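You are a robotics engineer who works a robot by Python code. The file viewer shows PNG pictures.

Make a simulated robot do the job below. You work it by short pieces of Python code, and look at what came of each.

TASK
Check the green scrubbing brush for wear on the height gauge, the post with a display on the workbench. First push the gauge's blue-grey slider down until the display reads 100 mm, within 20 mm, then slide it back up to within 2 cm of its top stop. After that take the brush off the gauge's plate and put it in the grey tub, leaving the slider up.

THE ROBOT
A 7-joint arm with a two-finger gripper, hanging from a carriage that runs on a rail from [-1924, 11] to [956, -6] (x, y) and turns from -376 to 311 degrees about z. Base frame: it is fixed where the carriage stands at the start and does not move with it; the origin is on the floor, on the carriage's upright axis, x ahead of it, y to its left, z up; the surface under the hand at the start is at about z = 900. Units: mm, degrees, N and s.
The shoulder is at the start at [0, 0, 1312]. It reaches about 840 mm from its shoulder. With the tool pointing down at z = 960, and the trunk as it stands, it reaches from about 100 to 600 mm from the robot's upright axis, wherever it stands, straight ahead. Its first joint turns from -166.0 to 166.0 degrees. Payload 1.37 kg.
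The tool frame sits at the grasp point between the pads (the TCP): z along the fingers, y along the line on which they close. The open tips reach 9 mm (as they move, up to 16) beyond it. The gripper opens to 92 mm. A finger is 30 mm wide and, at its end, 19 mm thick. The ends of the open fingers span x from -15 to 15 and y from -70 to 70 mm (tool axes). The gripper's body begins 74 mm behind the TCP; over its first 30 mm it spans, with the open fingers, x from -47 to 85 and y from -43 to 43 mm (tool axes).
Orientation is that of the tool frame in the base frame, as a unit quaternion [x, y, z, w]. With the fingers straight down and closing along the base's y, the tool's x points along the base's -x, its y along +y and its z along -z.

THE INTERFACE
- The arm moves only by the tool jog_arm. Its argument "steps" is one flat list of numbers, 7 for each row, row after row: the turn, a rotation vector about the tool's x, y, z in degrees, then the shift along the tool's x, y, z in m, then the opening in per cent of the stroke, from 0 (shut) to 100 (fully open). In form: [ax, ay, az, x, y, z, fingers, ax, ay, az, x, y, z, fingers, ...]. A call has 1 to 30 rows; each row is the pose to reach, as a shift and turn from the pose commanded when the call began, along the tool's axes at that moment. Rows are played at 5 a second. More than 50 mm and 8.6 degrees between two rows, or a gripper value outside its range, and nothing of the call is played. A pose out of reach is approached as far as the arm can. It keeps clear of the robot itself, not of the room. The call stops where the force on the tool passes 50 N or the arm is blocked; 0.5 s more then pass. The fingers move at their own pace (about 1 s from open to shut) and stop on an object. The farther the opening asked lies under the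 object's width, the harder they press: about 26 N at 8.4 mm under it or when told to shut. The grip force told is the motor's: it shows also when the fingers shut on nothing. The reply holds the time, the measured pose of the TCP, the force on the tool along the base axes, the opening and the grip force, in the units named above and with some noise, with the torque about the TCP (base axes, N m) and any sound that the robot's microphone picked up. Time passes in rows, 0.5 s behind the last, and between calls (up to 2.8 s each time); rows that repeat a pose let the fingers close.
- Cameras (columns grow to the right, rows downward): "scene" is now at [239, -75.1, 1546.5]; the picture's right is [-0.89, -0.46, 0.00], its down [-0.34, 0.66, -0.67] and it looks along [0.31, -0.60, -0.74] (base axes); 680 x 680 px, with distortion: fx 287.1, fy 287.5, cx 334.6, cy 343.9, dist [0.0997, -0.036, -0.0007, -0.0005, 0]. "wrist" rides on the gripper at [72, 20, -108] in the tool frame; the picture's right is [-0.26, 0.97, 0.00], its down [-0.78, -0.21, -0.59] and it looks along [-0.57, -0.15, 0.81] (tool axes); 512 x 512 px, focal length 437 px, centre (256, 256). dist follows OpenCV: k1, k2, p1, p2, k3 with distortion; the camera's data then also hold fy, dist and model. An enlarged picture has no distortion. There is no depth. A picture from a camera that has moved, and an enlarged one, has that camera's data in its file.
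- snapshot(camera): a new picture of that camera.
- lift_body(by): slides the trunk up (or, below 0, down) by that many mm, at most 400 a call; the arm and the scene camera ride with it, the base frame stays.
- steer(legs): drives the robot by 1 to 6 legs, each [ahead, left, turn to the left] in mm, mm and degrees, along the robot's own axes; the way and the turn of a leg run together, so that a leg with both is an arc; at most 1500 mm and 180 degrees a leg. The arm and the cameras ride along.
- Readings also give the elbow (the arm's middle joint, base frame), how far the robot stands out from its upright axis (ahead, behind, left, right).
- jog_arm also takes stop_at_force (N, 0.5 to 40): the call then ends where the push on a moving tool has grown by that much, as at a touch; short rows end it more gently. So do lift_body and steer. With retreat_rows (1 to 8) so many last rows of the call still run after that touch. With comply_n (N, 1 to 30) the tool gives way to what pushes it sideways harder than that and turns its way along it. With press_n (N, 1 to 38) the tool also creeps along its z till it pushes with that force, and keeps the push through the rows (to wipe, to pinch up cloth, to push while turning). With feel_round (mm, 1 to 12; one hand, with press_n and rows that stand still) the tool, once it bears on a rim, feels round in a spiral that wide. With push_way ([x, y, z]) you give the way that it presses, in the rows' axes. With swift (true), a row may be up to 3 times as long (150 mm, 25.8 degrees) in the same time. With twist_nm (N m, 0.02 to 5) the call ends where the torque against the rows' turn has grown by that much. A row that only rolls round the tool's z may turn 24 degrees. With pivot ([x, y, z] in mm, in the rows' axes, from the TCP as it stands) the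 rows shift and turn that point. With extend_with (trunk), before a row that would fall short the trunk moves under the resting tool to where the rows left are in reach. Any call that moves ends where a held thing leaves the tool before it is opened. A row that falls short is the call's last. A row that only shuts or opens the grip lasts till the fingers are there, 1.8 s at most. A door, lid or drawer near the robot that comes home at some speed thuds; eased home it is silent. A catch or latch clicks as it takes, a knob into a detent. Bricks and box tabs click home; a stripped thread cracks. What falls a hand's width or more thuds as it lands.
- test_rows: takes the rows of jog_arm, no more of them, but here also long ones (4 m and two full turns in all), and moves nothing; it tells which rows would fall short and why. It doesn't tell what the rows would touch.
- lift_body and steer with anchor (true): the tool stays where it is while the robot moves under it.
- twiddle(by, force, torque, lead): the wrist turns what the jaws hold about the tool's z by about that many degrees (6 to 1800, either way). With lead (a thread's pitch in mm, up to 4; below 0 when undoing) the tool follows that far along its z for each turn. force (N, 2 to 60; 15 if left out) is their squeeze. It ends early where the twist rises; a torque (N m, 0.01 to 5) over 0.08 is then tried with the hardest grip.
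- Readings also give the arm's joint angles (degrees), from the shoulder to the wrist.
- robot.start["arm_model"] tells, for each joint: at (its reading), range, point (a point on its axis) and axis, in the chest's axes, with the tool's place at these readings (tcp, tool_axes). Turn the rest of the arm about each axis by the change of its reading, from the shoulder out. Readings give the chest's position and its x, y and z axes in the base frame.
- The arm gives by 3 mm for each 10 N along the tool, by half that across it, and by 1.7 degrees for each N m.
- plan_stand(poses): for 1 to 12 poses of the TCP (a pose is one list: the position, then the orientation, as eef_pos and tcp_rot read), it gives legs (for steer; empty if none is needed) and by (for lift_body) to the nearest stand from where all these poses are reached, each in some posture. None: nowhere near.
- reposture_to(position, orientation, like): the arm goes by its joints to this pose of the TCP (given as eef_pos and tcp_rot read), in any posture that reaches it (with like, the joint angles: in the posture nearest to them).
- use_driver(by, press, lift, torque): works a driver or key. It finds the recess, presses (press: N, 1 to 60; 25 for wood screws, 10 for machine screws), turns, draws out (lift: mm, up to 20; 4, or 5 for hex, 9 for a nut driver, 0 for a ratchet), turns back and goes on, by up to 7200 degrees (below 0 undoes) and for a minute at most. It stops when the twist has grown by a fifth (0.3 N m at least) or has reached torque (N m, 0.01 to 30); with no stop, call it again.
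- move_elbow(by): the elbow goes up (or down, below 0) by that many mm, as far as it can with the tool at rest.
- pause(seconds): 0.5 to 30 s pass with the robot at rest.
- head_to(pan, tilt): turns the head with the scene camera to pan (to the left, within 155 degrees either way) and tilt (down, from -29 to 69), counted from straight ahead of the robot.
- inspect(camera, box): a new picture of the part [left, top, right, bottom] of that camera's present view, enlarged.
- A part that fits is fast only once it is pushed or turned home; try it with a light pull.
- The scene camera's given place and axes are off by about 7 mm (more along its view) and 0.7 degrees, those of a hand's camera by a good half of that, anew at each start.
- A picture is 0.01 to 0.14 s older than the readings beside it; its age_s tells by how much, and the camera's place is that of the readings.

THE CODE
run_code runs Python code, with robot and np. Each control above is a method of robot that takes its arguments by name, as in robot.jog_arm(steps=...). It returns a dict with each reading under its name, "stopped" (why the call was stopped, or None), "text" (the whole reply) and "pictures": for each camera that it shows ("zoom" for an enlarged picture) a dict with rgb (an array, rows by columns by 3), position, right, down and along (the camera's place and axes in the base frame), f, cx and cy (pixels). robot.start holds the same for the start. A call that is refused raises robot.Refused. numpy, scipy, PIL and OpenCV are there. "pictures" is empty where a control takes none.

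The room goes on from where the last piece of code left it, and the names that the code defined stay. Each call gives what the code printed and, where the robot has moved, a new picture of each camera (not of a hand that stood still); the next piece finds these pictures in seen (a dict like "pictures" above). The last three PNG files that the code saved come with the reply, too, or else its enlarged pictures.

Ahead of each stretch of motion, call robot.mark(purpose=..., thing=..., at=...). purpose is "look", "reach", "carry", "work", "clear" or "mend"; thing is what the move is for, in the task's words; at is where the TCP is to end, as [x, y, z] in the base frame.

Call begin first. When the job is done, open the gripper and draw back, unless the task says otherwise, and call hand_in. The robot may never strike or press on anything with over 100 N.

Request:
begin()

```text
The code runs in /workdir/runs/start0.
time: 0.0
eef_pos: [336.9, -13.9, 1000.5]
tcp_rot: [0.0, 1.0, 0.0, 0.0]
force: [0.4, 0.2, -0.6]
wrist_torque: [-0.01, 0.0, -0.01]
grip_width: 91.4
gripper_force: 0.0
joint angles: [-8.0, -38.0, 93.9, 59.3, 0.0, -115.2, 8.0]
elbow: [50.3, 8.9, 1131.2]
trunk travel left (down, up): [-351.0, 309.0]
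robot x, y, heading: [0.1, -1.2, 0.0]
stands out: [384.0, 169.0, 94.0, 129.0]
chest position: [0.2, -0.4, 1311.9]
chest axes: [[1.0, 0.0, 0.0], [0.0, 1.0, 0.0], [0.0, 0.0, 1.0]]
head pan, tilt: [-62.6, 47.6]
at 0 s; pictures: scene, wrist
```

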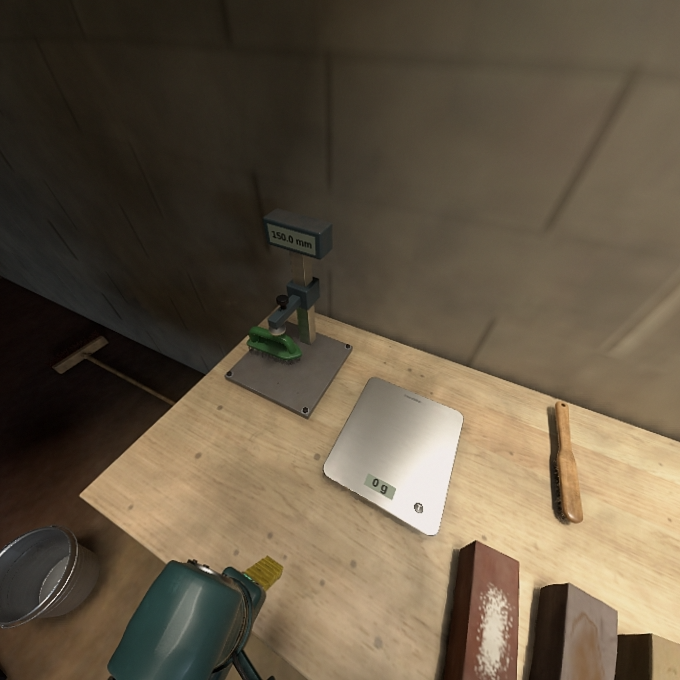

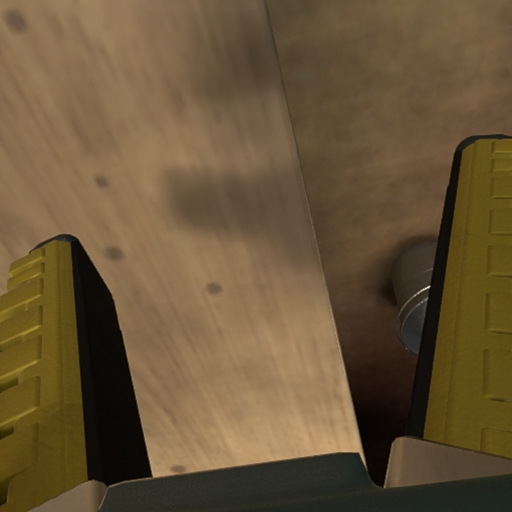

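```python
import json
print({k:v for k,v in robot.start.items() if k not in('pictures',)})
for c,p in robot.start['pictures'].items(): print(c,{k:v for k,v in p.items() if k!='rgb'})
r=robot.inspect(camera='scene',box=[200,190,400,430])
z1=r['pictures']['zoom']; print({k:v for k,v in z1.items() if k!='rgb'}, z1['rgb'].shape)
r=robot.inspect(camera='scene',box=[230,265,340,375])
z2=r['pictures']['zoom']; print({k:v for k,v in z2.items() if k!='rgb'})
```

```text
{'stopped': None, 'text': 'time: 0.0\neef_pos: [336.9, -13.9, 1000.5]\ntcp_rot: [0.0, 1.0, 0.0, 0.0]\nforce: [0.4, 0.2, -0.6]\nwrist_torque: [-0.01, 0.0, -0.01]\ngrip_width: 91.4\ngripper_force: 0.0\njoint angles: [-8.0, -38.0, 93.9, 59.3, 0.0, -115.2, 8.0]\nelbow: [50.3, 8.9, 1131.2]\ntrunk travel left (down, up): [-351.0, 309.0]\nrobot x, y, heading: [0.1, -1.2, 0.0]\nstands out: [384.0, 169.0, 94.0, 129.0]\nchest position: [0.2, -0.4, 1311.9]\nchest axes: [[1.0, 0.0, 0.0], [0.0, 1.0, 0.0], [0.0, 0.0, 1.0]]\nhead pan, tilt: [-62.6, 47.6]', 'time': 0.0, 'eef_pos': [336.9, -13.9, 1000.5], 'tcp_rot': [0.0, 1.0, 0.0, 0.0], 'force': [0.4, 0.2, -0.6], 'wrist_torque': [-0.01, 0.0, -0.01], 'grip_width': 91.4, 'gripper_force': 0.0, 'joint angles': [-8.0, -38.0, 93.9, 59.3, 0.0, -115.2, 8.0], 'elbow': [50.3, 8.9, 1131.2], 'trunk travel left (down, up)': [-351.0, 309.0], 'robot x, y, heading': [0.1, -1.2, 0.0], 'stands out': [384.0, 169.0, 94.0, 129.0], 'chest position': [0.2, -0.4, 1311.9], 'chest axes': [[1.0, 0.0, 0.0], [0.0, 1.0, 0.0], [0.0, 0.0, 1.0]], 'head pan, tilt': [-62.6, 47.6], 'arm_model': {'at': [-8.01, -37.98, 93.87, 59.27, 0.0, -115.17, 8.01], 'range': [[-164.0, 164.0], [-66.0, 124.0], [-26.0, 95.0], [2.0, 147.0], [-164.0, 164.0], [-115.0, 115.0], [-172.0, 172.0]], 'point': [[0.0, 0.0, 98.3], [0.0, 0.0, 0.0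], [-95.0, -13.4, -122.9], [52.3, 7.4, -181.2], [150.6, 21.2, -173.3], [336.5, -13.6, -89.1], [336.5, -13.6, -159.1]], 'axis': [[0.0, 0.0, -1.0], [0.1394, -0.9902, 0.0], [0.1394, -0.9902, 0.0], [0.1394, -0.9902, 0.0], [0.8962, 0.1262, 0.4252], [0.1394, -0.9902, 0.0], [0.0, 0.0, -1.0]], 'slides': [False, False, False, False, False, False, False], 'tcp': [336.5, -13.6, -312.1], 'tool_axes': [[-1.0, 0.0, 0.0], [0.0, 1.0, 0.0], [0.0, 0.0, -1.0]]}}
scene {'position': array([ 239. ,  -75.1, 1546.5]), 'right': array([-0.8875, -0.4608,  0.    ]), 'down': array([-0.3402,  0.6551, -0.6746]), 'along': array([ 0.3109, -0.5987, -0.7382]), 'f': 287.1, 'cx': 334.6, 'cy': 343.9, 'fy': 287.5, 'dist': array([ 0.0997, -0.036 , -0.0007, -0.0005,  0.    ]), 'model': 'radial', 'age_s': 0.028}
wrist {'position': array([ 265.7,    4.8, 1107.9]), 'right': array([ 2.637e-01,  9.646e-01, -1.000e-04]), 'down': array([ 0.7797, -0.213 ,  0.5888]), 'along': array([ 0.5679, -0.1554, -0.8083]), 'f': 437.3, 'cx': 256.0, 'cy': 256.0, 'age_s': 0.046}
{'position': array([ 239. ,  -75.1, 1546.5]), 'right': array([-0.8875, -0.4608,  0.    ]), 'down': array([-0.3402,  0.6551, -0.6746]), 'along': array([ 0.3109, -0.5987, -0.7382]), 'f': 831.3, 'cx': 436.6, 'cy': 433.2, 'age_s': 0.028} (680, 680, 3)
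{'position': array([ 239. ,  -75.1, 1546.5]), 'right': array([-0.8875, -0.4608,  0.    ]), 'down': array([-0.3402,  0.6551, -0.6746]), 'along': array([ 0.3109, -0.5987, -0.7382]), 'f': 1788.0, 'cx': 644.4, 'cy': 486.8, 'age_s': 0.028}
at 0 s; pictures: 002_zoom.png, 003_zoom.png
```

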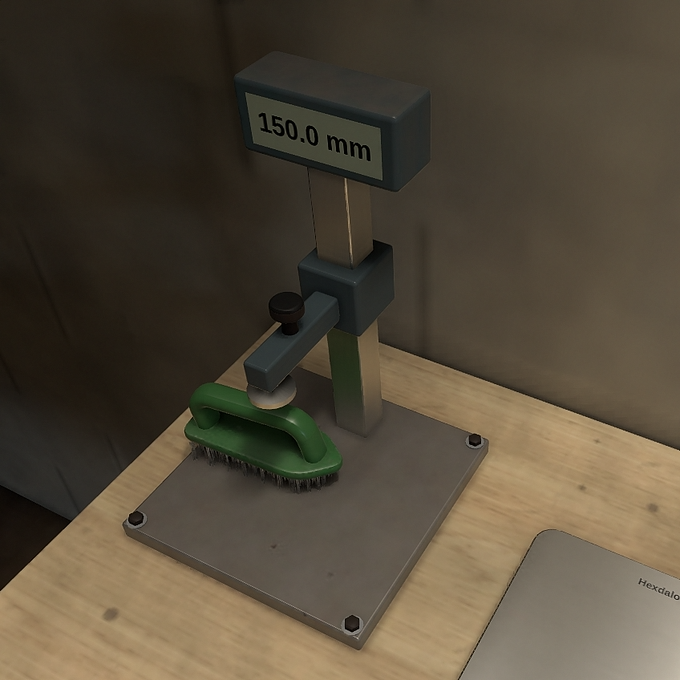

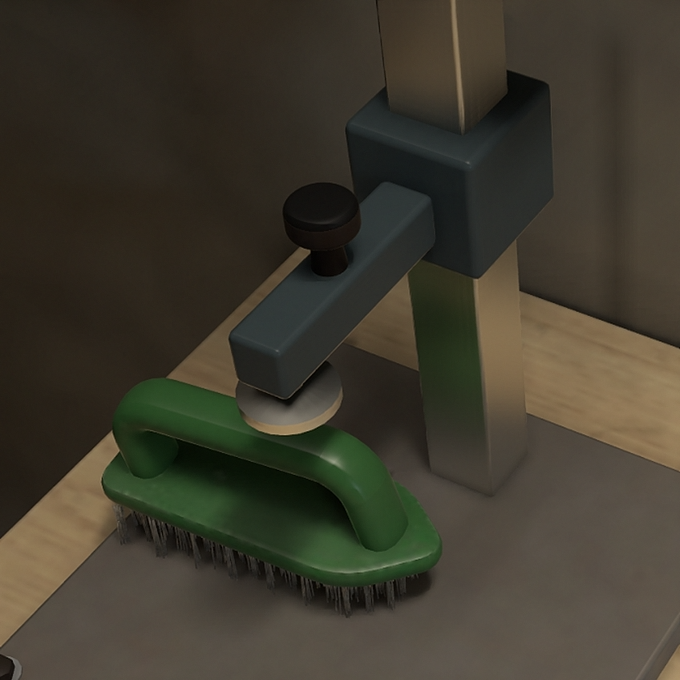

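```python
import cv2
from PIL import Image
from scipy.spatial.transform import Rotation as Rot
def ray(p,u,v):
    if 'dist' in p:
        K=np.array([[p['f'],0,p['cx']],[0,p['fy'],p['cy']],[0,0,1.]])
        x,y=cv2.undistortPoints(np.array([[[u,v]]],float),K,np.array(p['dist']))[0,0]
    else:
        x,y=(u-p['cx'])/p['f'],(v-p['cy'])/p['f']
    d=p['along']+x*p['right']+y*p['down']
    return np.array(p['position'],float),d/np.linalg.norm(d)
def onz(p,u,v,z):
    o,d=ray(p,u,v); return o+d*(z-o[2])/d[2]
def proj(p,X):
    d=np.array(X,float)-p['position']; c=np.array([d@p['right'],d@p['down'],d@p['along']])
    if 'dist' in p:
        K=np.array([[p['f'],0,p['cx']],[0,p['fy'],p['cy']],[0,0,1.]])
        return cv2.projectPoints(c[None],np.zeros(3),np.zeros(3),K,np.array(p['dist']))[0][0,0]
    return np.array([p['cx']+p['f']*c[0]/c[2],p['cy']+p['f']*c[1]/c[2]])
def tri(*obs):
    A=np.zeros((3,3));b=np.zeros(3);rs=[]
    for p,u,v in obs:
        o,d=ray(p,u,v);M=np.eye(3)-np.outer(d,d);A+=M;b+=M@o;rs.append((o,M))
    X=np.linalg.solve(A,b)
    return X,[round(float(np.linalg.norm(M@(X-o))),1) for o,M in rs]
np.set_printoptions(precision=1,suppress=True)
s0=robot.start['pictures']['scene']; w0=robot.start['pictures']['wrist']
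for n,uv in dict(fl=(123,524),fr=(359,641),br=(489,441),postFR=(366,437),postFL=(336,425),postBR=(382,420)).items():
    print(n,onz(z1,*uv,912))
print('table corner',onz(s0,80,494,900),onz(s0,300,313,900),onz(s0,679,441,900))
robot.mark(purpose='look',thing='grey tub',at=[336.9,-13.9,1000.5])
r=robot.head_to(pan=-125,tilt=45)
print(r['text'])
```

```text
fl [ 714.6 -351.2  912. ]
fr [ 455.  -349.3  912. ]
br [ 453.6 -604.8  912. ]
postFR [ 568.3 -551.5  912. ]
postFL [ 604.7 -551.6  912. ]
postBR [ 565.7 -579.9  912. ]
table corner [773.1  -9.7 900. ] [ 679.8 -670.7  900. ] [-300.7 -692.2  900. ]
time: 1.7
eef_pos: [336.9, -13.9, 1000.5]
tcp_rot: [0.0, 1.0, 0.0, 0.0]
force: [0.3, -0.3, 1.3]
wrist_torque: [0.02, -0.01, 0.02]
grip_width: 91.4
gripper_force: 0.0
joint angles: [-8.0, -38.0, 93.9, 59.3, 0.0, -115.2, 8.0]
elbow: [50.3, 8.9, 1131.2]
trunk travel left (down, up): [-351.0, 309.0]
robot x, y, heading: [0.1, -1.2, 0.0]
stands out: [384.0, 169.0, 94.0, 137.0]
chest position: [0.2, -0.4, 1311.9]
chest axes: [[1.0, 0.0, 0.0], [0.0, 1.0, 0.0], [0.0, 0.0, 1.0]]
head pan, tilt: [-124.9, 45.0]
at 2 s; pictures: scene, wrist
```

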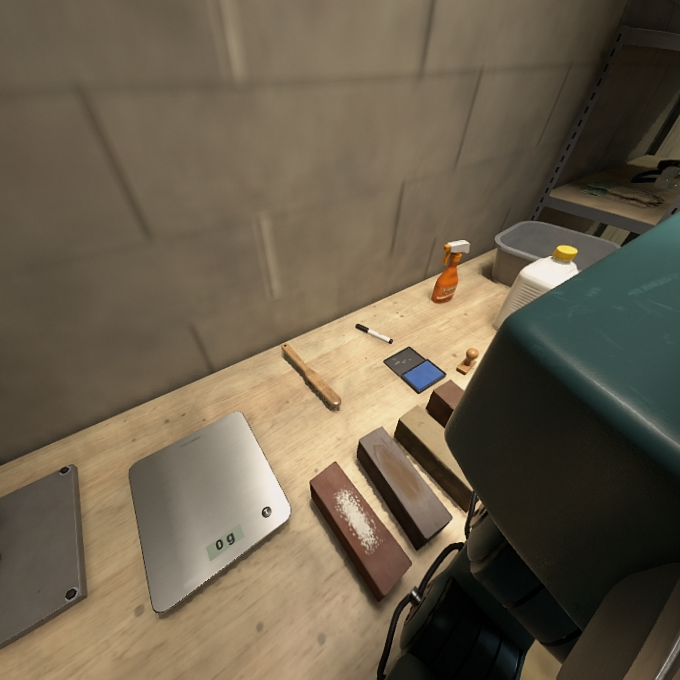

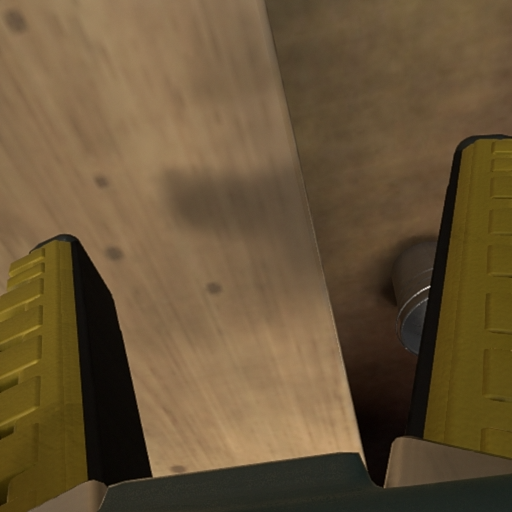

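```python
s1=seen['scene']; print({k:v for k,v in s1.items() if k!='rgb'})
z3=robot.inspect(camera='scene',box=[410,170,640,400])['pictures']['zoom']
print('spray',onz(s1,441,300,900),'tub bottom',onz(s1,495,281,900),'jug',onz(s1,495,328,900))
print('bolt BR',tri((z1,475,438),(s1,65,469)))
print('bolt FR',tri((z1,352,622),(s1,72,594)))
print('scale btn',tri((s0,418.5,508),(s1,266.5,512)))
print('wood brush hole',tri((s0,561,405),(s1,286,347)))
```

```text
{'position': array([ 150.2,  -71.4, 1550.3]), 'right': array([-0.8,  0.6,  0. ]), 'down': array([ 0.4,  0.6, -0.7]), 'along': array([-0.4, -0.6, -0.7]), 'f': 287.1, 'cx': 334.6, 'cy': 343.9, 'fy': 287.5, 'dist': array([ 0.1, -0. , -0. , -0. ,  0. ]), 'model': 'radial', 'age_s': 0.055}
spray [-676.4 -567.   900. ] tub bottom [-940.2 -529.5  900. ] jug [-696.9 -362.4  900. ]
bolt BR (array([ 490.4, -658.1,  851.7]), [4.7, 4.7])
bolt FR (array([ 492.2, -393.1,  850.1]), [2.8, 2.8])
scale btn (array([ 159.3, -304.5,  862.7]), [3.6, 3.6])
wood brush hole (array([-112.8, -745.5,  827.5]), [2.1, 2.1])
at 2 s; pictures: 006_zoom.png
```

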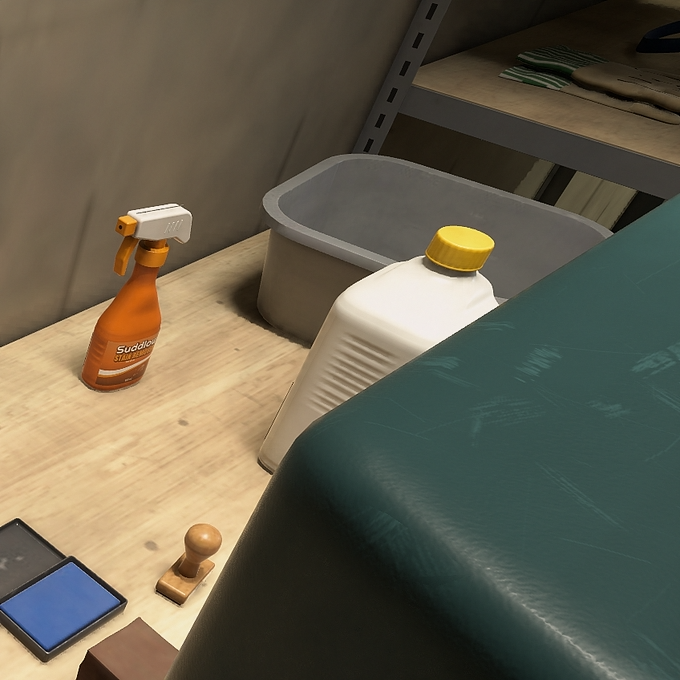

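```python
def onx(p,u,v,x):
    o,d=ray(p,u,v); return o+d*(x-o[0])/d[0]
def ony(p,u,v,y):
    o,d=ray(p,u,v); return o+d*(y-o[1])/d[1]
xc=585
print('knob top',onx(z2,321,206,xc))
print('knob base',onx(z2,329,265,xc))
print('arm front top mid',onx(z2,254,344,xc))
print('arm front bottom mid',onx(z2,262,389,xc))
print('arm back top mid',onx(z2,408,189,xc))
print('foot top centre',onx(z2,289,392,xc))
print('slider top front mid',onx(z2,408,144,xc))
print('display front bottom mid',onx(z1,317,169,xc),'top',onx(z1,311,97,xc))
print('bristles',onz(z2,122,543,912),onz(z2,345,614,912),onz(z2,420,590,912))
for z in (960,970,980,990): print(z,'handle',onz(z2,160,390,z),onz(z2,340,442,z))
for z in (940,945): print(z,'base',onz(z2,103,485,z),onz(z2,330,575,z),onz(z2,440,545,z),onz(z2,150,468,z),onz(z2,382,532,z))
# wrist: table edge
print(onz(w0,265,0,900),onz(w0,362,450,900))
print(onz(s0,80,494,900),onz(s0,290,660,900))
```

```text
knob top [ 585.  -482.7 1129.7]
knob base [ 585.  -481.5 1102.2]
arm front top mid [ 585.  -433.2 1101.3]
arm front bottom mid [ 585.  -432.2 1079.3]
arm back top mid [ 585.  -536.7 1099.9]
foot top centre [ 585.  -446.1 1065.6]
slider top front mid [ 585.  -540.2 1119.6]
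display front bottom mid [ 585.  -543.8 1215. ] top [ 585.  -546.7 1270.1]
bristles [ 706.5 -445.6  912. ] [ 590.3 -458.4  912. ] [ 567.7 -485.8  912. ]
960 handle [ 715.2 -500.8  960. ] [ 621.6 -511.5  960. ]
970 handle [ 707.1 -493.6  970. ] [ 615.1 -504.   970. ]
980 handle [ 699.  -486.3  980. ] [ 608.5 -496.6  980. ]
990 handle [ 690.9 -479.   990. ] [ 602.  -489.2  990. ]
940 base [ 715.9 -453.2  940. ] [ 592.9 -456.7  940. ] [ 559.2 -493.7  940. ] [ 703.5 -471.8  940. ] [ 586.4 -488.3  940. ]
945 base [ 712.  -450.1  945. ] [ 590.  -453.5  945. ] [ 556.5 -490.3  945. ] [ 699.6 -468.5  945. ] [ 583.5 -484.9  945. ]
[286.8   2.8 900. ] [637.2  -1.3 900. ]
[773.1  -9.7 900. ] [278.8  -9.6 900. ]
at 2 s; pictures: none, as the robot has not moved
```

```python
def Rm(z,x):
    z=np.array(z,float);z/=np.linalg.norm(z);x=np.array(x,float);x-=z*(x@z);x/=np.linalg.norm(x)
    return Rot.from_matrix(np.c_[x,np.cross(z,x),z])
robot.mark(purpose='reach',thing="gauge's blue-grey slider",at=[937,-17,1000])
r=robot.steer(legs=[[600,0,0]])
print(r['text'])
s2=robot.snapshot(camera='scene')['pictures']['scene']
print(s2['position'])
for X in ([585,-450,1090],[640,-480,960],[585,-545,1242]): print(proj(s2,X))
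def zoomat(X,half,cam='scene'):
    p=robot.snapshot(camera=cam)['pictures'][cam]
    u,v=proj(p,X); n=p['rgb'].shape[0]
    u=min(max(u,half),n-half);v=min(max(v,half),n-half)
    return robot.inspect(camera=cam,box=[int(u-half),int(v-half),int(u-half)+2*half,int(v-half)+2*half])['pictures']['zoom']
z4=zoomat([585,-470,1060],125)
z5=zoomat([610,-470,1040],62)
```

```text
time: 5.2
eef_pos: [934.0, -11.4, 1000.2]
tcp_rot: [-0.008, 1.0, 0.0, 0.0]
force: [-0.9, 0.4, 0.8]
wrist_torque: [-0.01, -0.01, -0.02]
grip_width: 91.4
gripper_force: 0.1
joint angles: [-8.0, -38.0, 93.9, 59.3, 0.0, -115.2, 8.0]
elbow: [650.2, 1.5, 1131.7]
trunk travel left (down, up): [-351.0, 309.0]
robot x, y, heading: [599.0, -6.4, 0.7]
stands out: [383.0, 170.0, 94.0, 137.0]
chest position: [597.1, -4.3, 1313.5]
chest axes: [[0.9999, 0.0146, -0.0001], [-0.0146, 0.9999, 0.0], [0.0001, 0.0, 1.0]]
head pan, tilt: [-124.9, 45.0]
[ 748.6  -73.1 1550.3]
[299.1 362.5]
[277.6 400. ]
[267.9 279.6]
at 5 s; pictures: scene, wrist, 010_zoom.png, 012_zoom.png
```

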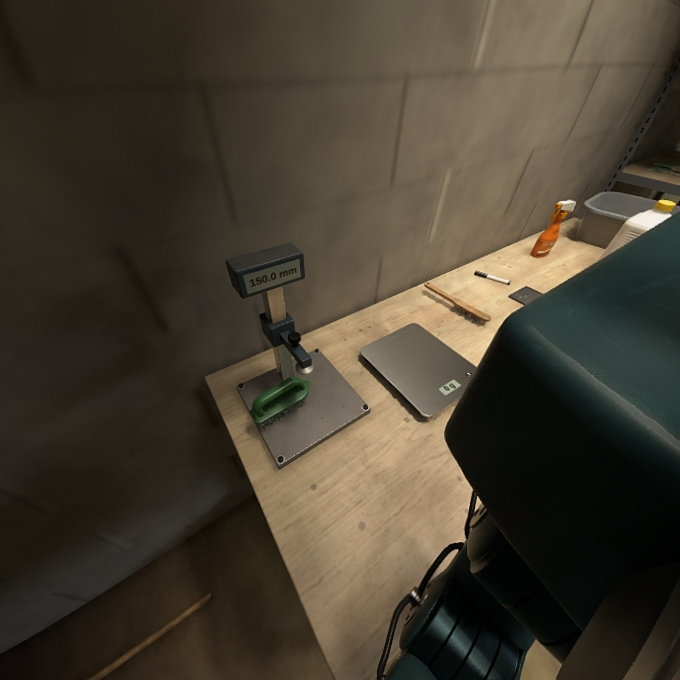

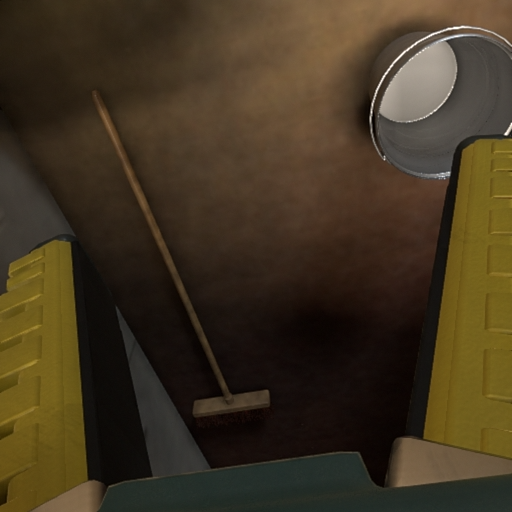

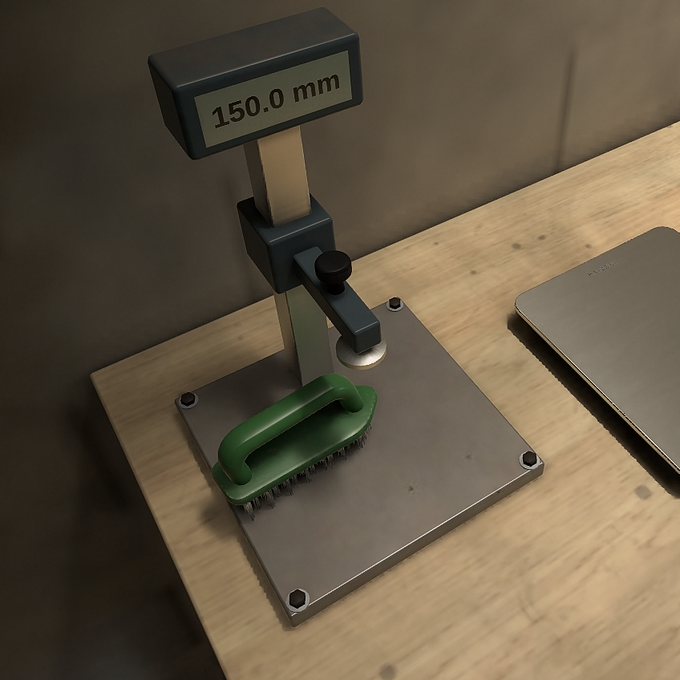

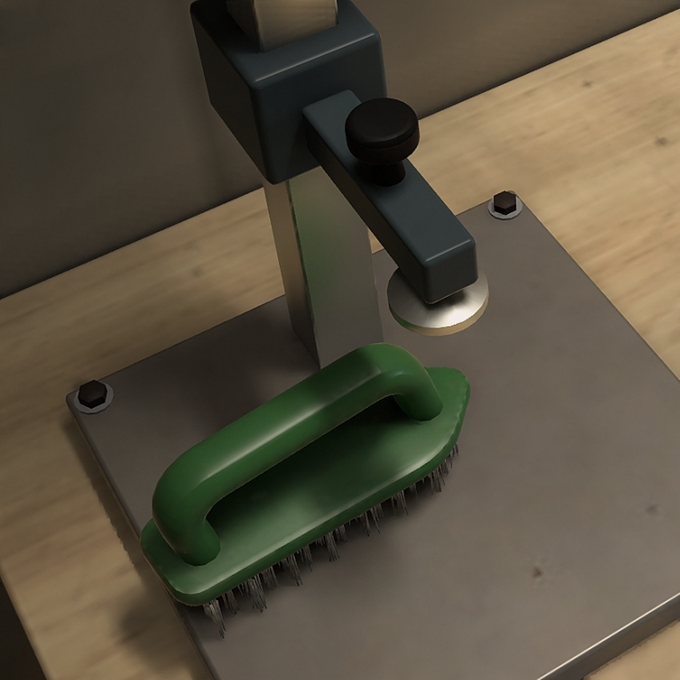

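```python
from scipy.optimize import least_squares
obs=dict(
 boltBR=[(z1,475,438),(s1,65,469),(z5,505,199)],
 boltFR=[(z1,352,622),(s1,72,594),(z4,530,457)],
 boltFL=[(z1,136,517),(z4,297,597)],
 knob=[(z2,321,205),(z5,382,122)],
 armFT=[(z2,254,344),(z5,449,252)],
 armFB=[(z2,262,389),(z5,453,293)],
 plFR=[(z1,359,642),(z4,543,464)],
 plFL=[(z1,123,524),(z4,291,618)],
 dispTL=[(z1,246,93),(z4,195,97)],
 dispBR=[(z1,383,180),(z4,351,100)],
 dispTR=[(z1,381,128),(z4,348,50)],
 dispBL=[(z1,252,143),(z4,204,146)],
 btn=[(s0,418.5,508),(s1,266.5,512),(s2,468.5,374.5)],
 hole=[(s0,561,405),(s1,286,347),(s2,428,284.5)],
 jugcap=[(z3,464,238),(s2,666,203)],
)
for k,o in obs.items(): print(k,*tri(*o))
def corr(p,th):
    M=np.c_[p['right'],p['down'],p['along']]
    M2=M@Rot.from_rotvec(np.radians(th[:3])).as_matrix()
    q=dict(p);q['right'],q['down'],q['along']=M2.T;q['position']=p['position']+M@th[3:6];return q
keys=list(obs)
def res(v):
    th=v[:6];out=list(th[:3]/0.5)+list(th[3:]/np.array([4,4,7]))
    for i,k in enumerate(keys):
        X=v[6+3*i:9+3*i]
        for p,a,b in obs[k]:
            out+=list((proj(corr(p,th),X)-[a,b])/(p['f']*0.002))
    return np.array(out)
v0=np.r_[np.zeros(6),np.concatenate([tri(*obs[k])[0] for k in keys])]
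sol=least_squares(res,v0); TH=sol.x[:6]
print(np.round(TH,2).tolist(),sol.cost)
for i,k in enumerate(keys): print(k,sol.x[6+3*i:9+3*i])
```

```text
boltBR [ 459.5 -597.8  924.5] [6.9, 5.8, 1.4]
boltFR [ 460.4 -360.   925. ] [5.9, 4.5, 2.3]
boltFL [ 694.4 -356.9  933.4] [3.2, 3.2]
knob [ 576.8 -474.3 1141.3] [1.8, 1.8]
armFT [ 577.4 -427.  1112.5] [2.2, 2.2]
armFB [ 577.8 -426.4 1090.2] [2.1, 2.1]
plFR [ 452.3 -348.7  919.9] [3.3, 3.3]
plFL [ 705.1 -348.4  925.9] [2.9, 2.9]
dispTL [ 631.2 -532.8 1270.8] [1.8, 1.8]
dispBR [ 520.1 -533.7 1229.9] [1.1, 1.1]
dispTR [ 519.1 -533.  1270. ] [1.2, 1.2]
dispBL [ 633.3 -532.8 1232.5] [2.7, 2.7]
btn [ 162.1 -285.5  923.3] [6.4, 4.3, 2.8]
hole [ -71.6 -654.4  925.7] [6.8, 5.7, 1.3]
jugcap [-824.3 -340.2 1140.6] [1.1, 1.1]
[0.14, 0.36, -0.11, 1.69, 3.74, -11.2] 7.141492048263708
boltBR [ 455.1 -592.6  926.4]
boltFR [ 456.7 -352.9  926.6]
boltFL [ 692.9 -355.3  926.3]
knob [ 573.4 -474.3 1139.1]
armFT [ 574.  -426.1 1109.7]
armFB [ 574.4 -425.5 1087. ]
plFR [ 445.9 -345.6  915. ]
plFL [ 703.8 -346.6  918.4]
dispTL [ 629.6 -534.5 1270.7]
dispBR [ 515.9 -534.4 1230.1]
dispTR [ 515.  -533.7 1271. ]
dispBL [ 631.5 -534.7 1231.7]
btn [ 157.6 -276.2  929.2]
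hole [ -75.5 -644.1  934.9]
jugcap [-801.2 -321.5 1160.9]
at 5 s; pictures: none, as the robot has not moved
```

```python
from scipy.spatial.transform import Slerp
last=r
def cur(): return np.array(last['eef_pos'],float),Rot.from_quat(last['tcp_rot'])
def rows(poses,base=None):
    p0,R0=base or cur(); out=[]
    for p,R,g in poses:
        out+=list(np.degrees((R0.inv()*R).as_rotvec()))+list(R0.inv().apply(np.array(p)-p0)/1000)+[g]
    return [float(x) for x in out]
def chk(poses):
    p0,R0=cur();m=[0,0]
    for p,R,g in poses:
        m=[max(m[0],np.linalg.norm(p-p0)),max(m[1],np.degrees((R0.inv()*R).magnitude()))];p0,R0=p,R
    return len(poses),np.round(m,1)
sm=lambda t:t*t*(3-2*t)
th=np.radians(38); Rs=Rm([0,-np.sin(th),-np.cos(th)],[0,1,0])
G=np.array([575,-441,1100.]); PRE=G-75*Rs.apply([0,0,1])
tb=np.radians(22); Rb=Rot.from_euler('z',7,degrees=True)*Rm([-np.sin(tb),0,-np.cos(tb)],[1,0,0])
B=np.array([640,-472,975.])
for name,ps in dict(pre=[(PRE,Rs)],sl=[(PRE,Rs),(G,Rs),(G-[0,0,50],Rs)],br=[(B,Rb),(B-100*Rb.apply([0,0,1]),Rb)],all=[(PRE,Rs),(G,Rs),(G-[0,0,50],Rs),(B,Rb),(B-100*Rb.apply([0,0,1]),Rb)]).items():
    q=robot.plan_stand(poses=[list(map(float,p))+list(map(float,R.as_quat())) for p,R in ps]); print(name,q['text'])
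AM=robot.start['arm_model']
def fk(q):
    Rr=np.eye(3);t=np.zeros(3);pts=[]
    for i in range(7):
        pt=np.array(AM['point'][i]);pts.append(Rr@pt+t)
        Ri=Rot.from_rotvec(np.array(AM['axis'][i])*np.radians(q[i]-AM['at'][i])).as_matrix()
        t=t+Rr@(pt-Ri@pt);Rr=Rr@Ri
    return Rr@AM['tcp']+t,Rot.from_matrix(Rr@np.array(AM['tool_axes']).T),np.array(pts)
lo,hi=np.array(AM['range']).T
def ik(p,R,chest,q0):
    q0=np.clip(q0,lo+1,hi-1)
    def f(q):
        a,b,_=fk(q);return np.r_[a+chest-p,3*np.degrees((b.inv()*R).as_rotvec()),0.01*(q-q0)]
    s=least_squares(f,q0,bounds=(lo,hi));return s.x,np.linalg.norm(s.fun[:6])
for L in (0,100,150,200):
    ch=np.array([597,-4,1313.5+L])
    for n,(p,R) in dict(pre=(PRE,Rs),G=(G,Rs),Gd=(G-[0,0,50],Rs),Bp=(B-100*Rb.apply([0,0,1]),Rb),B=(B,Rb)).items():
        q,e=ik(p,R,ch,np.array([85,-30,70,60,0,-90,8.]));print(L,n,q,round(e,1),fk(q)[2][3]+ch)
```

```text
pre legs: []
by: 0.0
sl legs: []
by: 0.0
br legs: []
by: 0.0
all legs: []
by: 0.0
0 pre [  81.3  -37.7   89.    91.6   -5.5 -105.2    5.4] 0.0 [ 604.4  -51.8 1120.1]
0 G [ 82.6 -34.2  83.4  81.3  -4.5 -92.8   5.6] 0.0 [ 603.9  -57.  1109.4]
0 Gd [ 82.6 -37.9  78.5  81.9  -4.5 -84.7   6.2] 0.0 [ 601.2  -36.2 1094.9]
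0 Bp [  63.6   15.6   71.1   22.5  -22.9 -115.   100.7] 0.0 [ 685.9 -182.8 1189.6]
0 B [  67.9   11.    53.7   38.9  -22.4 -108.2   98.9] 0.0 [ 666.9 -175.8 1125.4]
100 pre [ 81.3 -47.5  77.2  95.7  -5.4 -87.7   7.1] 0.0 [ 596.     3.1 1190.2]
100 G [ 82.7 -39.8  73.8  80.2  -4.6 -76.4   6.9] 0.0 [ 599.1  -20.2 1184.1]
100 Gd [ 82.7 -40.2  69.3  76.6  -4.9 -68.1   7.6] 0.0 [ 597.8  -10.  1175.3]
100 Bp [  63.5   13.    51.6   37.4  -21.8 -108.3  103.7] 0.0 [ 682.1 -174.9 1226.4]
100 B [ 67.8  12.2  42.5  34.3 -21.3 -94.7 104.5] 0.0 [ 665.2 -171.1 1199.8]
150 pre [ 81.3 -50.   72.6  93.5  -5.5 -78.5   8. ] 0.0 [ 592.9   22.8 1232.9]
150 G [ 82.7 -40.2  69.3  76.6  -4.9 -68.1   7.6] 0.0 [ 597.8  -10.  1225.3]
150 Gd [ 82.7 -38.8  64.7  71.6  -5.2 -59.8   8.4] 0.0 [ 597.3   -5.8 1217.1]
150 Bp [  63.5   13.    46.5   35.5  -21.1 -101.8  106.4] 0.0 [ 680.5 -171.4 1262.6]
150 B [ 67.8  16.3  34.1  30.4 -21.2 -87.  107.5] 0.0 [ 667.3 -176.3 1241.4]
200 pre [ 81.3 -50.8  68.7  89.2  -5.7 -69.4   8.9] 0.0 [ 591.    35.2 1277.4]
200 G [ 82.7 -38.8  64.7  71.6  -5.2 -59.8   8.4] 0.0 [ 597.3   -5.8 1267.1]
200 Gd [ 82.7 -35.8  59.5  65.6  -5.8 -51.6   9.4] 0.0 [ 597.5   -7.6 1258.5]
200 Bp [ 63.5  15.1  39.7  32.5 -20.7 -94.7 109.2] 0.0 [ 681.  -172.3 1301.8]
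200 B [ 67.8  24.1  21.9  25.2 -21.7 -78.  111. ] 0.0 [ 672.5 -189.2 1288.1]
at 5 s; pictures: scene, wrist
```

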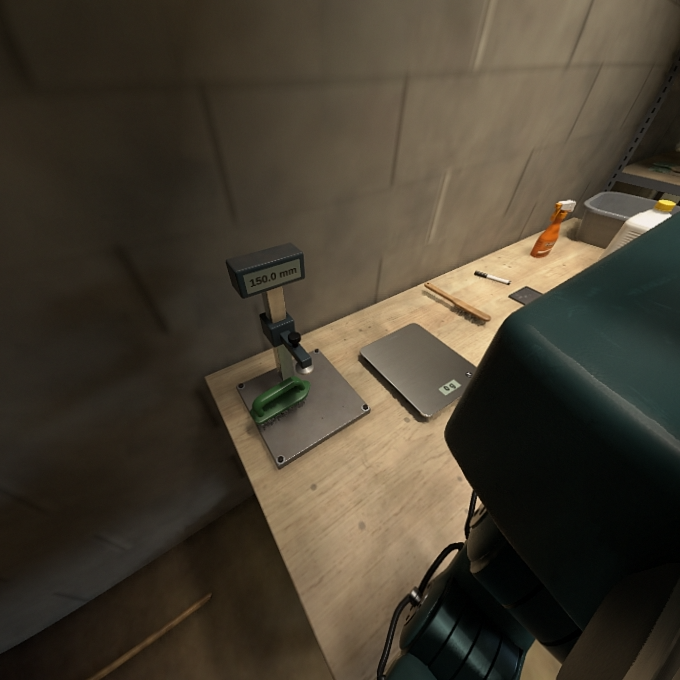

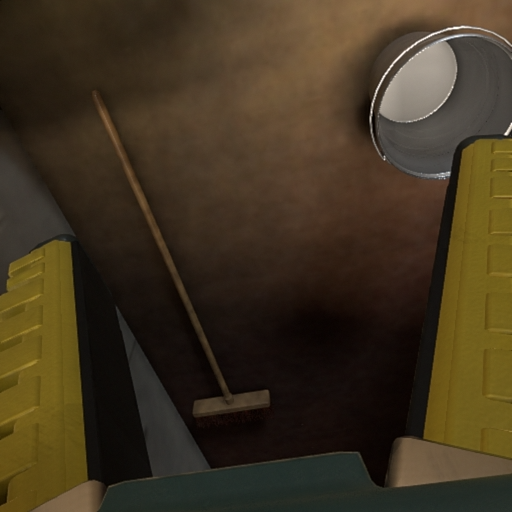

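```python
robot.mark(purpose='reach',thing="gauge's blue-grey slider",at=[float(x) for x in PRE])
last=robot.lift_body(by=130); print(last['eef_pos'],last['stopped'])
p0,R0=cur(); C=np.array(last['chest position'])
def cyl(p): d=p-C; return np.array([np.hypot(d[0],d[1]),np.arctan2(d[1],d[0]),p[2]])
def arc(p0,R0,p1,R1,g0,g1,n,ease=lambda t:0.4*t+0.6*sm(t)):
    a,b=cyl(p0),cyl(p1)
    S=Slerp([0,1],Rot.concatenate([Rot.from_euler('z',-a[1])*R0,Rot.from_euler('z',-b[1])*R1]));out=[]
    for i in range(1,n+1):
        s=min(1,ease(i/n));c=a+(b-a)*s
        out.append((np.array([C[0]+c[0]*np.cos(c[1]),C[1]+c[0]*np.sin(c[1]),c[2]]),Rot.from_euler('z',c[1])*S(s),g0+(g1-g0)*s))
    return out
P=arc(p0,R0,PRE,Rs,100,62,17); print(chk(P))
t=robot.test_rows(steps=rows(P)); print(t['text'])
```

```text
[934.7, -13.1, 1130.4] None
(17, array([44.9,  7.5]))
every row is in reach
at 7 s; pictures: scene, wrist
```

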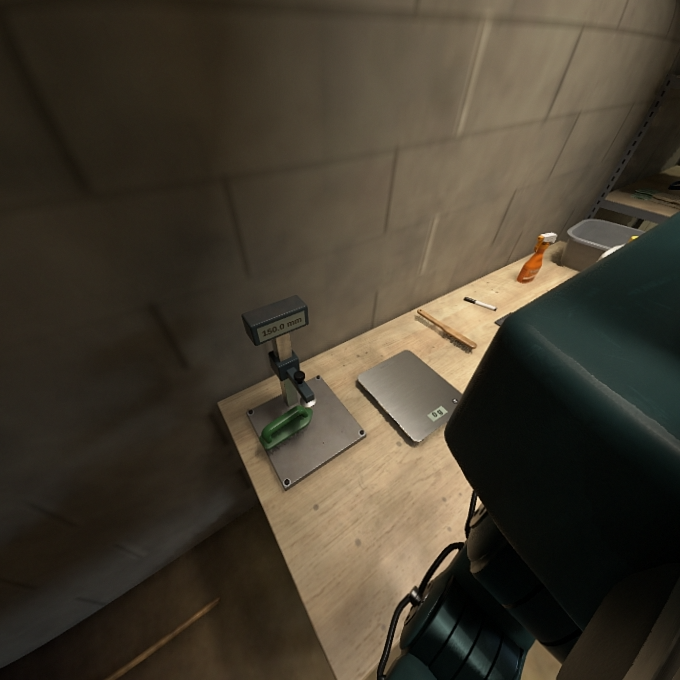

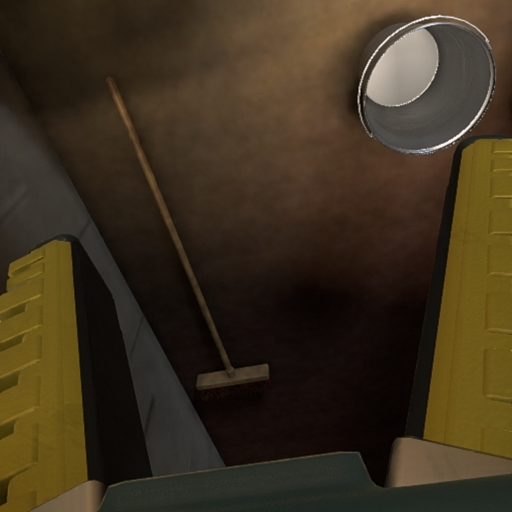

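```python
s3=seen['scene']
last=robot.jog_arm(steps=rows(P)); print(last['text'])
z6=zoomat([585,-460,1100],80)
```

```text
time: 11.3
eef_pos: [574.7, -394.2, 1160.2]
tcp_rot: [0.668, 0.67, -0.228, 0.23]
force: [0.4, 0.7, 0.4]
wrist_torque: [0.02, -0.01, -0.01]
grip_width: 58.1
gripper_force: 2.0
joint angles: [82.5, -55.1, 82.0, 90.6, -4.9, -79.9, 7.3]
elbow: [596.7, 21.9, 1229.0]
joints allow a turn about the tool's z of: [160.0, -180.0]
trunk travel left (down, up): [-481.0, 179.0]
robot x, y, heading: [599.4, -6.5, 0.7]
stands out: [289.0, 94.0, 200.0, 411.0]
chest position: [597.2, -3.8, 1439.6]
chest axes: [[0.9999, 0.0146, 0.0], [-0.0146, 0.9999, 0.0], [0.0, 0.0, 1.0]]
head pan, tilt: [-124.9, 45.0]
at 11 s; pictures: scene, wrist, 024_zoom.png
```

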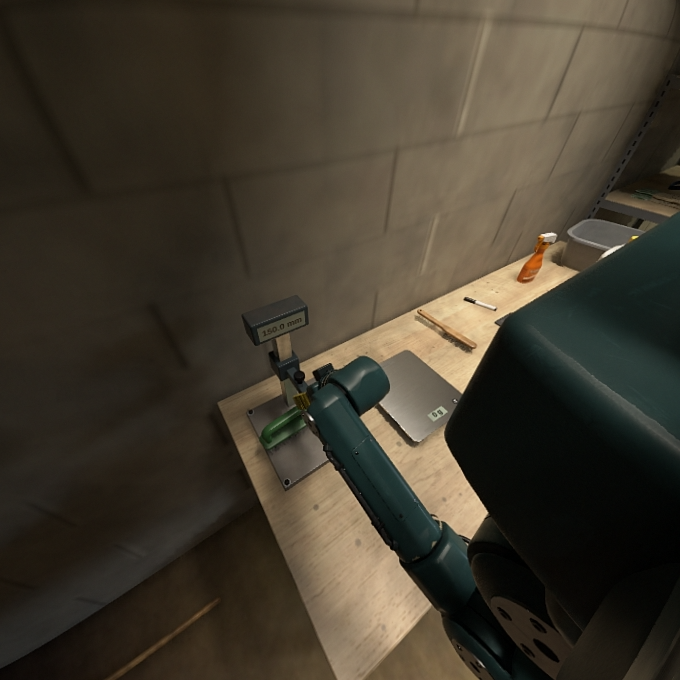

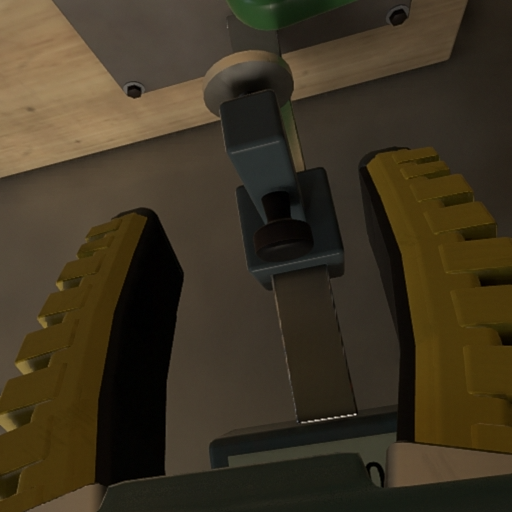

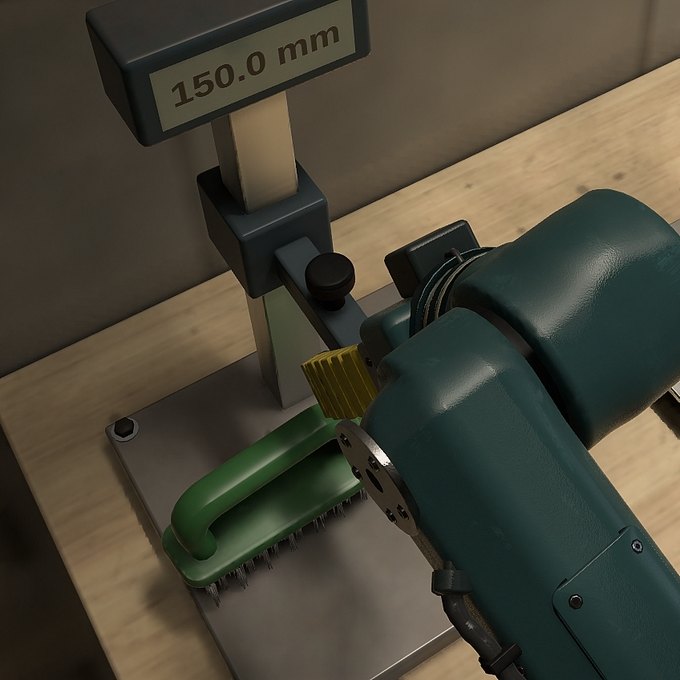

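```python
w1=seen['wrist']; cmd=(PRE.copy(),Rs)
z7=robot.inspect(camera='wrist',box=[150,30,390,270])['pictures']['zoom']
for k,uv in dict(armFT=(254,142),armFB=(247,95),knob=(285,250),boltBR=(134,91)).items():
    i=keys.index(k);X=sol.x[6+3*i:9+3*i]
    print(k,proj(w1,X),tri((w1,*uv),(w1,*uv),(w1,*uv),*[(corr(p,TH),a,b) for p,a,b in obs[k]]), ony(w1,*uv,X[1]))
print(ony(w1,223,149,-426),ony(w1,283,135,-426))
```

```text
armFT [248.8 151.5] (array([ 575.9, -427.6, 1106.1]), [1.1, 1.1, 1.1, 1.1, 3.1]) [ 576.8 -426.1 1106.1]
armFB [240.6 103.2] (array([ 576.5, -426.8, 1083.8]), [1.2, 1.2, 1.2, 1.1, 3.1]) [ 577.6 -425.5 1084. ]
knob [278.8 252.1] (array([ 575.4, -475.3, 1138.4]), [1.1, 1.1, 1.1, 1.1, 2.3]) [ 576.6 -474.3 1138.8]
boltBR [133.3  97.3] (array([ 456. , -594. ,  921.2]), [2.0, 2.0, 2.0, 1.5, 3.0, 3.0]) [ 456.5 -592.6  919.8]
[ 563.8 -426.  1105.6] [ 588.8 -426.  1106.4]
at 11 s; pictures: 026_zoom.png
```

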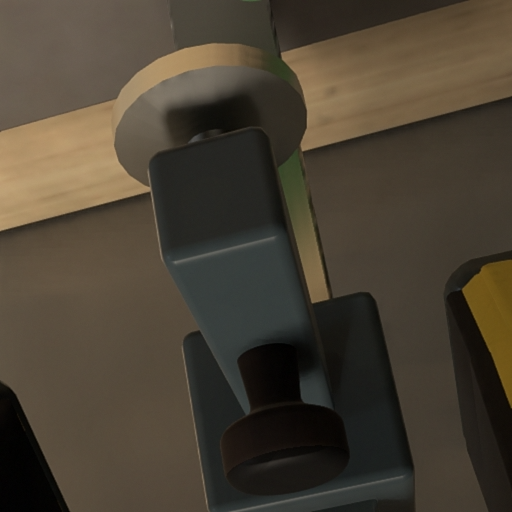

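```python
def line(p0,R0,p1,R1,g0,g1,n,ease=lambda t:0.4*t+0.6*sm(t)):
    S=Slerp([0,1],Rot.concatenate([R0,R1]))
    return [(np.array(p0)+(np.array(p1)-p0)*ease(i/n),S(min(1,ease(i/n))),g0+(g1-g0)*min(1,ease(i/n))) for i in range(1,n+1)]
def brief(r): print({k:r.get(k) for k in('time','eef_pos','tcp_rot','force','wrist_torque','grip_width','gripper_force','stopped')})
G=np.array([576.3,-442,1098.])
robot.mark(purpose='reach',thing="gauge's blue-grey slider",at=G.tolist())
P=line(*cur(),G,Rs,62,62,5)+[(G,Rs,0)]
last=robot.jog_arm(steps=rows(P)); print(last['text'])
z8=zoomat([585,-480,1130],70)
```

```text
time: 13.5
eef_pos: [573.6, -439.5, 1097.4]
tcp_rot: [0.669, 0.667, -0.234, 0.229]
force: [-3.2, 3.0, 3.4]
wrist_torque: [0.03, -0.03, 0.0]
grip_width: 14.8
gripper_force: 27.7
joint angles: [83.4, -42.8, 74.9, 75.8, -5.5, -70.0, 7.8]
elbow: [598.8, -10.8, 1215.0]
joints allow a turn about the tool's z of: [160.0, -180.0]
trunk travel left (down, up): [-481.0, 179.0]
robot x, y, heading: [599.4, -6.5, 0.7]
stands out: [289.0, 94.0, 180.0, 458.0]
chest position: [596.7, -3.6, 1439.6]
chest axes: [[0.9999, 0.0145, -0.0004], [-0.0145, 0.9999, 0.0003], [0.0004, -0.0003, 1.0]]
head pan, tilt: [-124.9, 45.0]
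at 14 s; pictures: scene, wrist, 029_zoom.png
```

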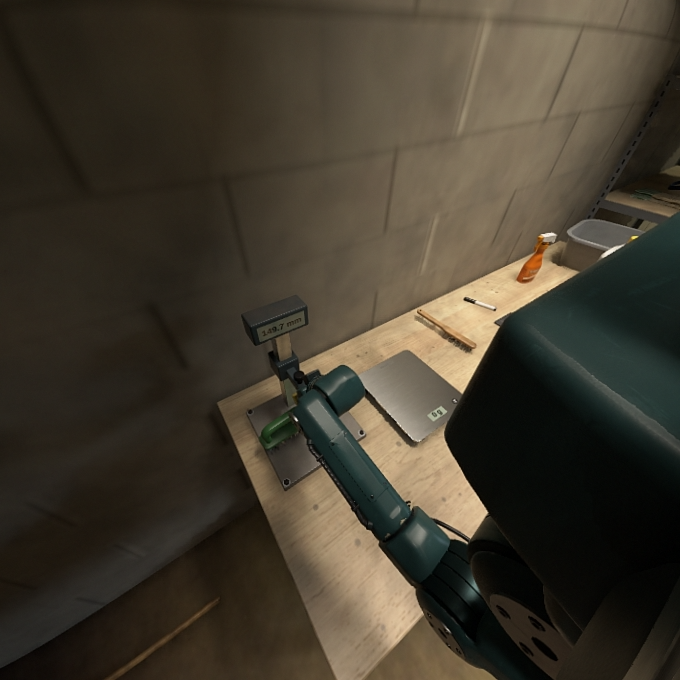

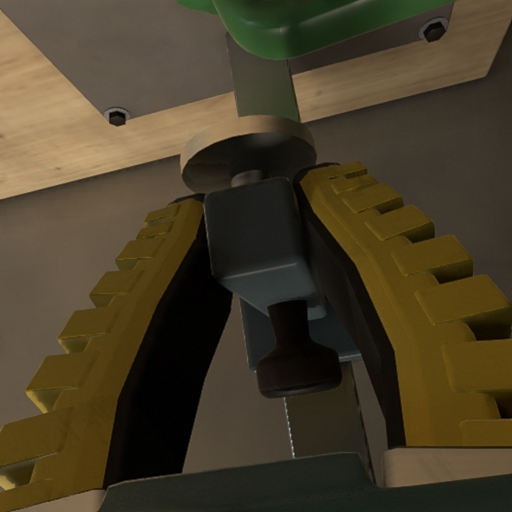

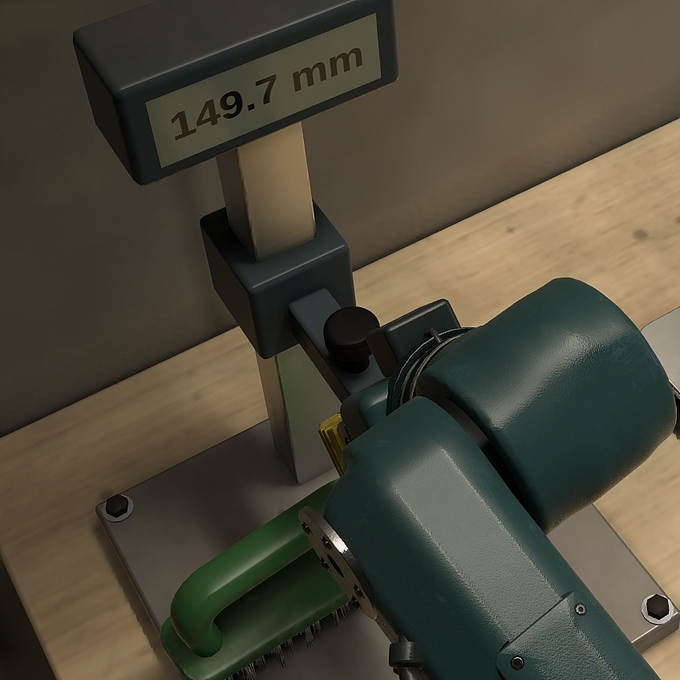

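```python
w2=seen['wrist']
p0,R0=cur(); D=p0-[0,0,50.5]
robot.mark(purpose='work',thing="gauge's blue-grey slider",at=D.tolist())
last=robot.jog_arm(steps=rows(line(p0,R0,D,R0,0,0,8)),stop_at_force=25); print(last['text'])
z9=zoomat([585,-480,1130],70)
```

```text
time: 16.1
eef_pos: [574.3, -439.6, 1048.6]
tcp_rot: [0.669, 0.667, -0.234, 0.229]
force: [-4.4, 1.4, 3.2]
wrist_torque: [0.0, 0.05, -0.01]
grip_width: 14.4
gripper_force: 27.7
joint angles: [83.3, -41.5, 69.2, 72.2, -5.9, -62.1, 8.8]
elbow: [596.9, -2.2, 1199.7]
joints allow a turn about the tool's z of: [160.0, -180.0]
trunk travel left (down, up): [-481.0, 179.0]
robot x, y, heading: [599.4, -6.5, 0.7]
stands out: [289.0, 94.0, 177.0, 458.0]
chest position: [596.6, -3.8, 1439.6]
chest axes: [[0.9999, 0.0145, -0.0007], [-0.0145, 0.9999, 0.0001], [0.0007, -0.0001, 1.0]]
head pan, tilt: [-124.9, 45.0]
at 16 s; pictures: scene, wrist, 033_zoom.png
```

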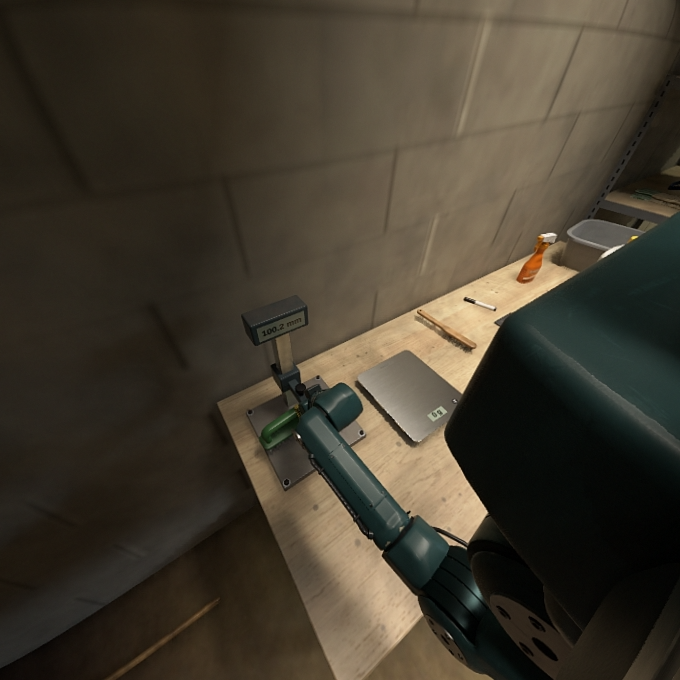

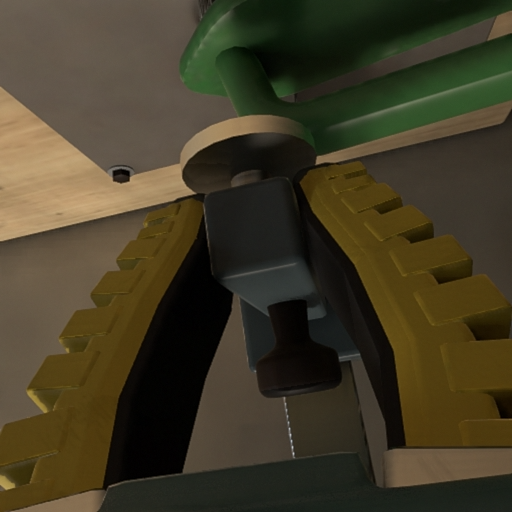

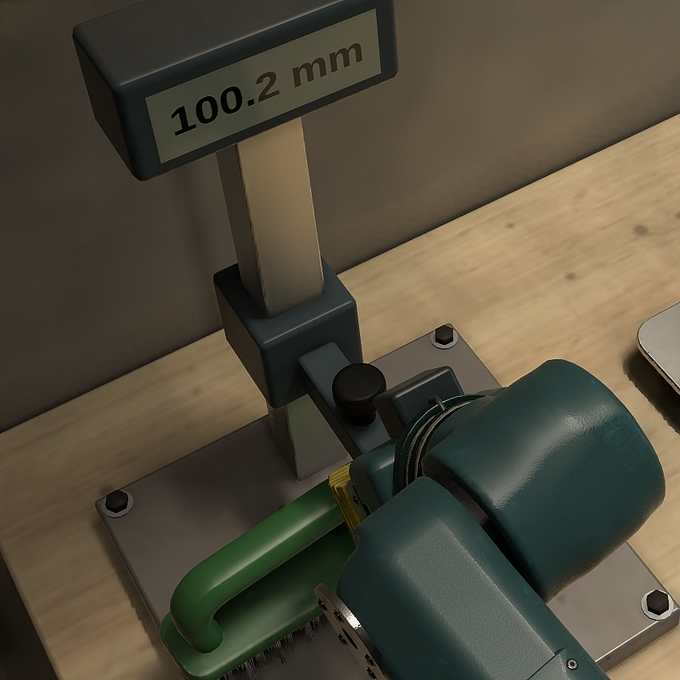

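```python
w3=seen['wrist']
p0,R0=cur()
dz=[4,10,17,24,31,38,43,46]+[48+2*i for i in range(7)]+[64+4*i for i in range(15)]
robot.mark(purpose='work',thing="gauge's blue-grey slider",at=(p0+[0,0,50]).tolist())
last=robot.jog_arm(steps=rows([(p0+[0,0,d],R0,0) for d in dz]),stop_at_force=14); print(last['text'])
z10=zoomat([585,-480,1130],70)
```

```text
time: 22.4
eef_pos: [574.2, -439.2, 1139.6]
tcp_rot: [0.67, 0.67, -0.225, 0.226]
force: [-1.3, 2.0, -7.4]
wrist_torque: [0.23, 0.01, 0.03]
grip_width: 12.3
gripper_force: 28.3
joint angles: [83.9, -41.2, 78.5, 77.9, -4.4, -78.4, 6.6]
elbow: [599.8, -24.1, 1220.7]
joints allow a turn about the tool's z of: [160.0, -180.0]
trunk travel left (down, up): [-479.0, 181.0]
robot x, y, heading: [599.4, -6.5, 0.7]
stands out: [289.0, 94.0, 176.0, 457.0]
chest position: [597.0, -3.4, 1439.6]
chest axes: [[0.9999, 0.0146, -0.0001], [-0.0146, 0.9999, 0.0006], [0.0002, -0.0006, 1.0]]
head pan, tilt: [-124.9, 45.0]
stopped in row 27: the force on the tool changed by as much as was asked; the commanded pose now lies on the row's line, as far along as the tool got
at 22 s; pictures: scene, wrist, 037_zoom.png
```

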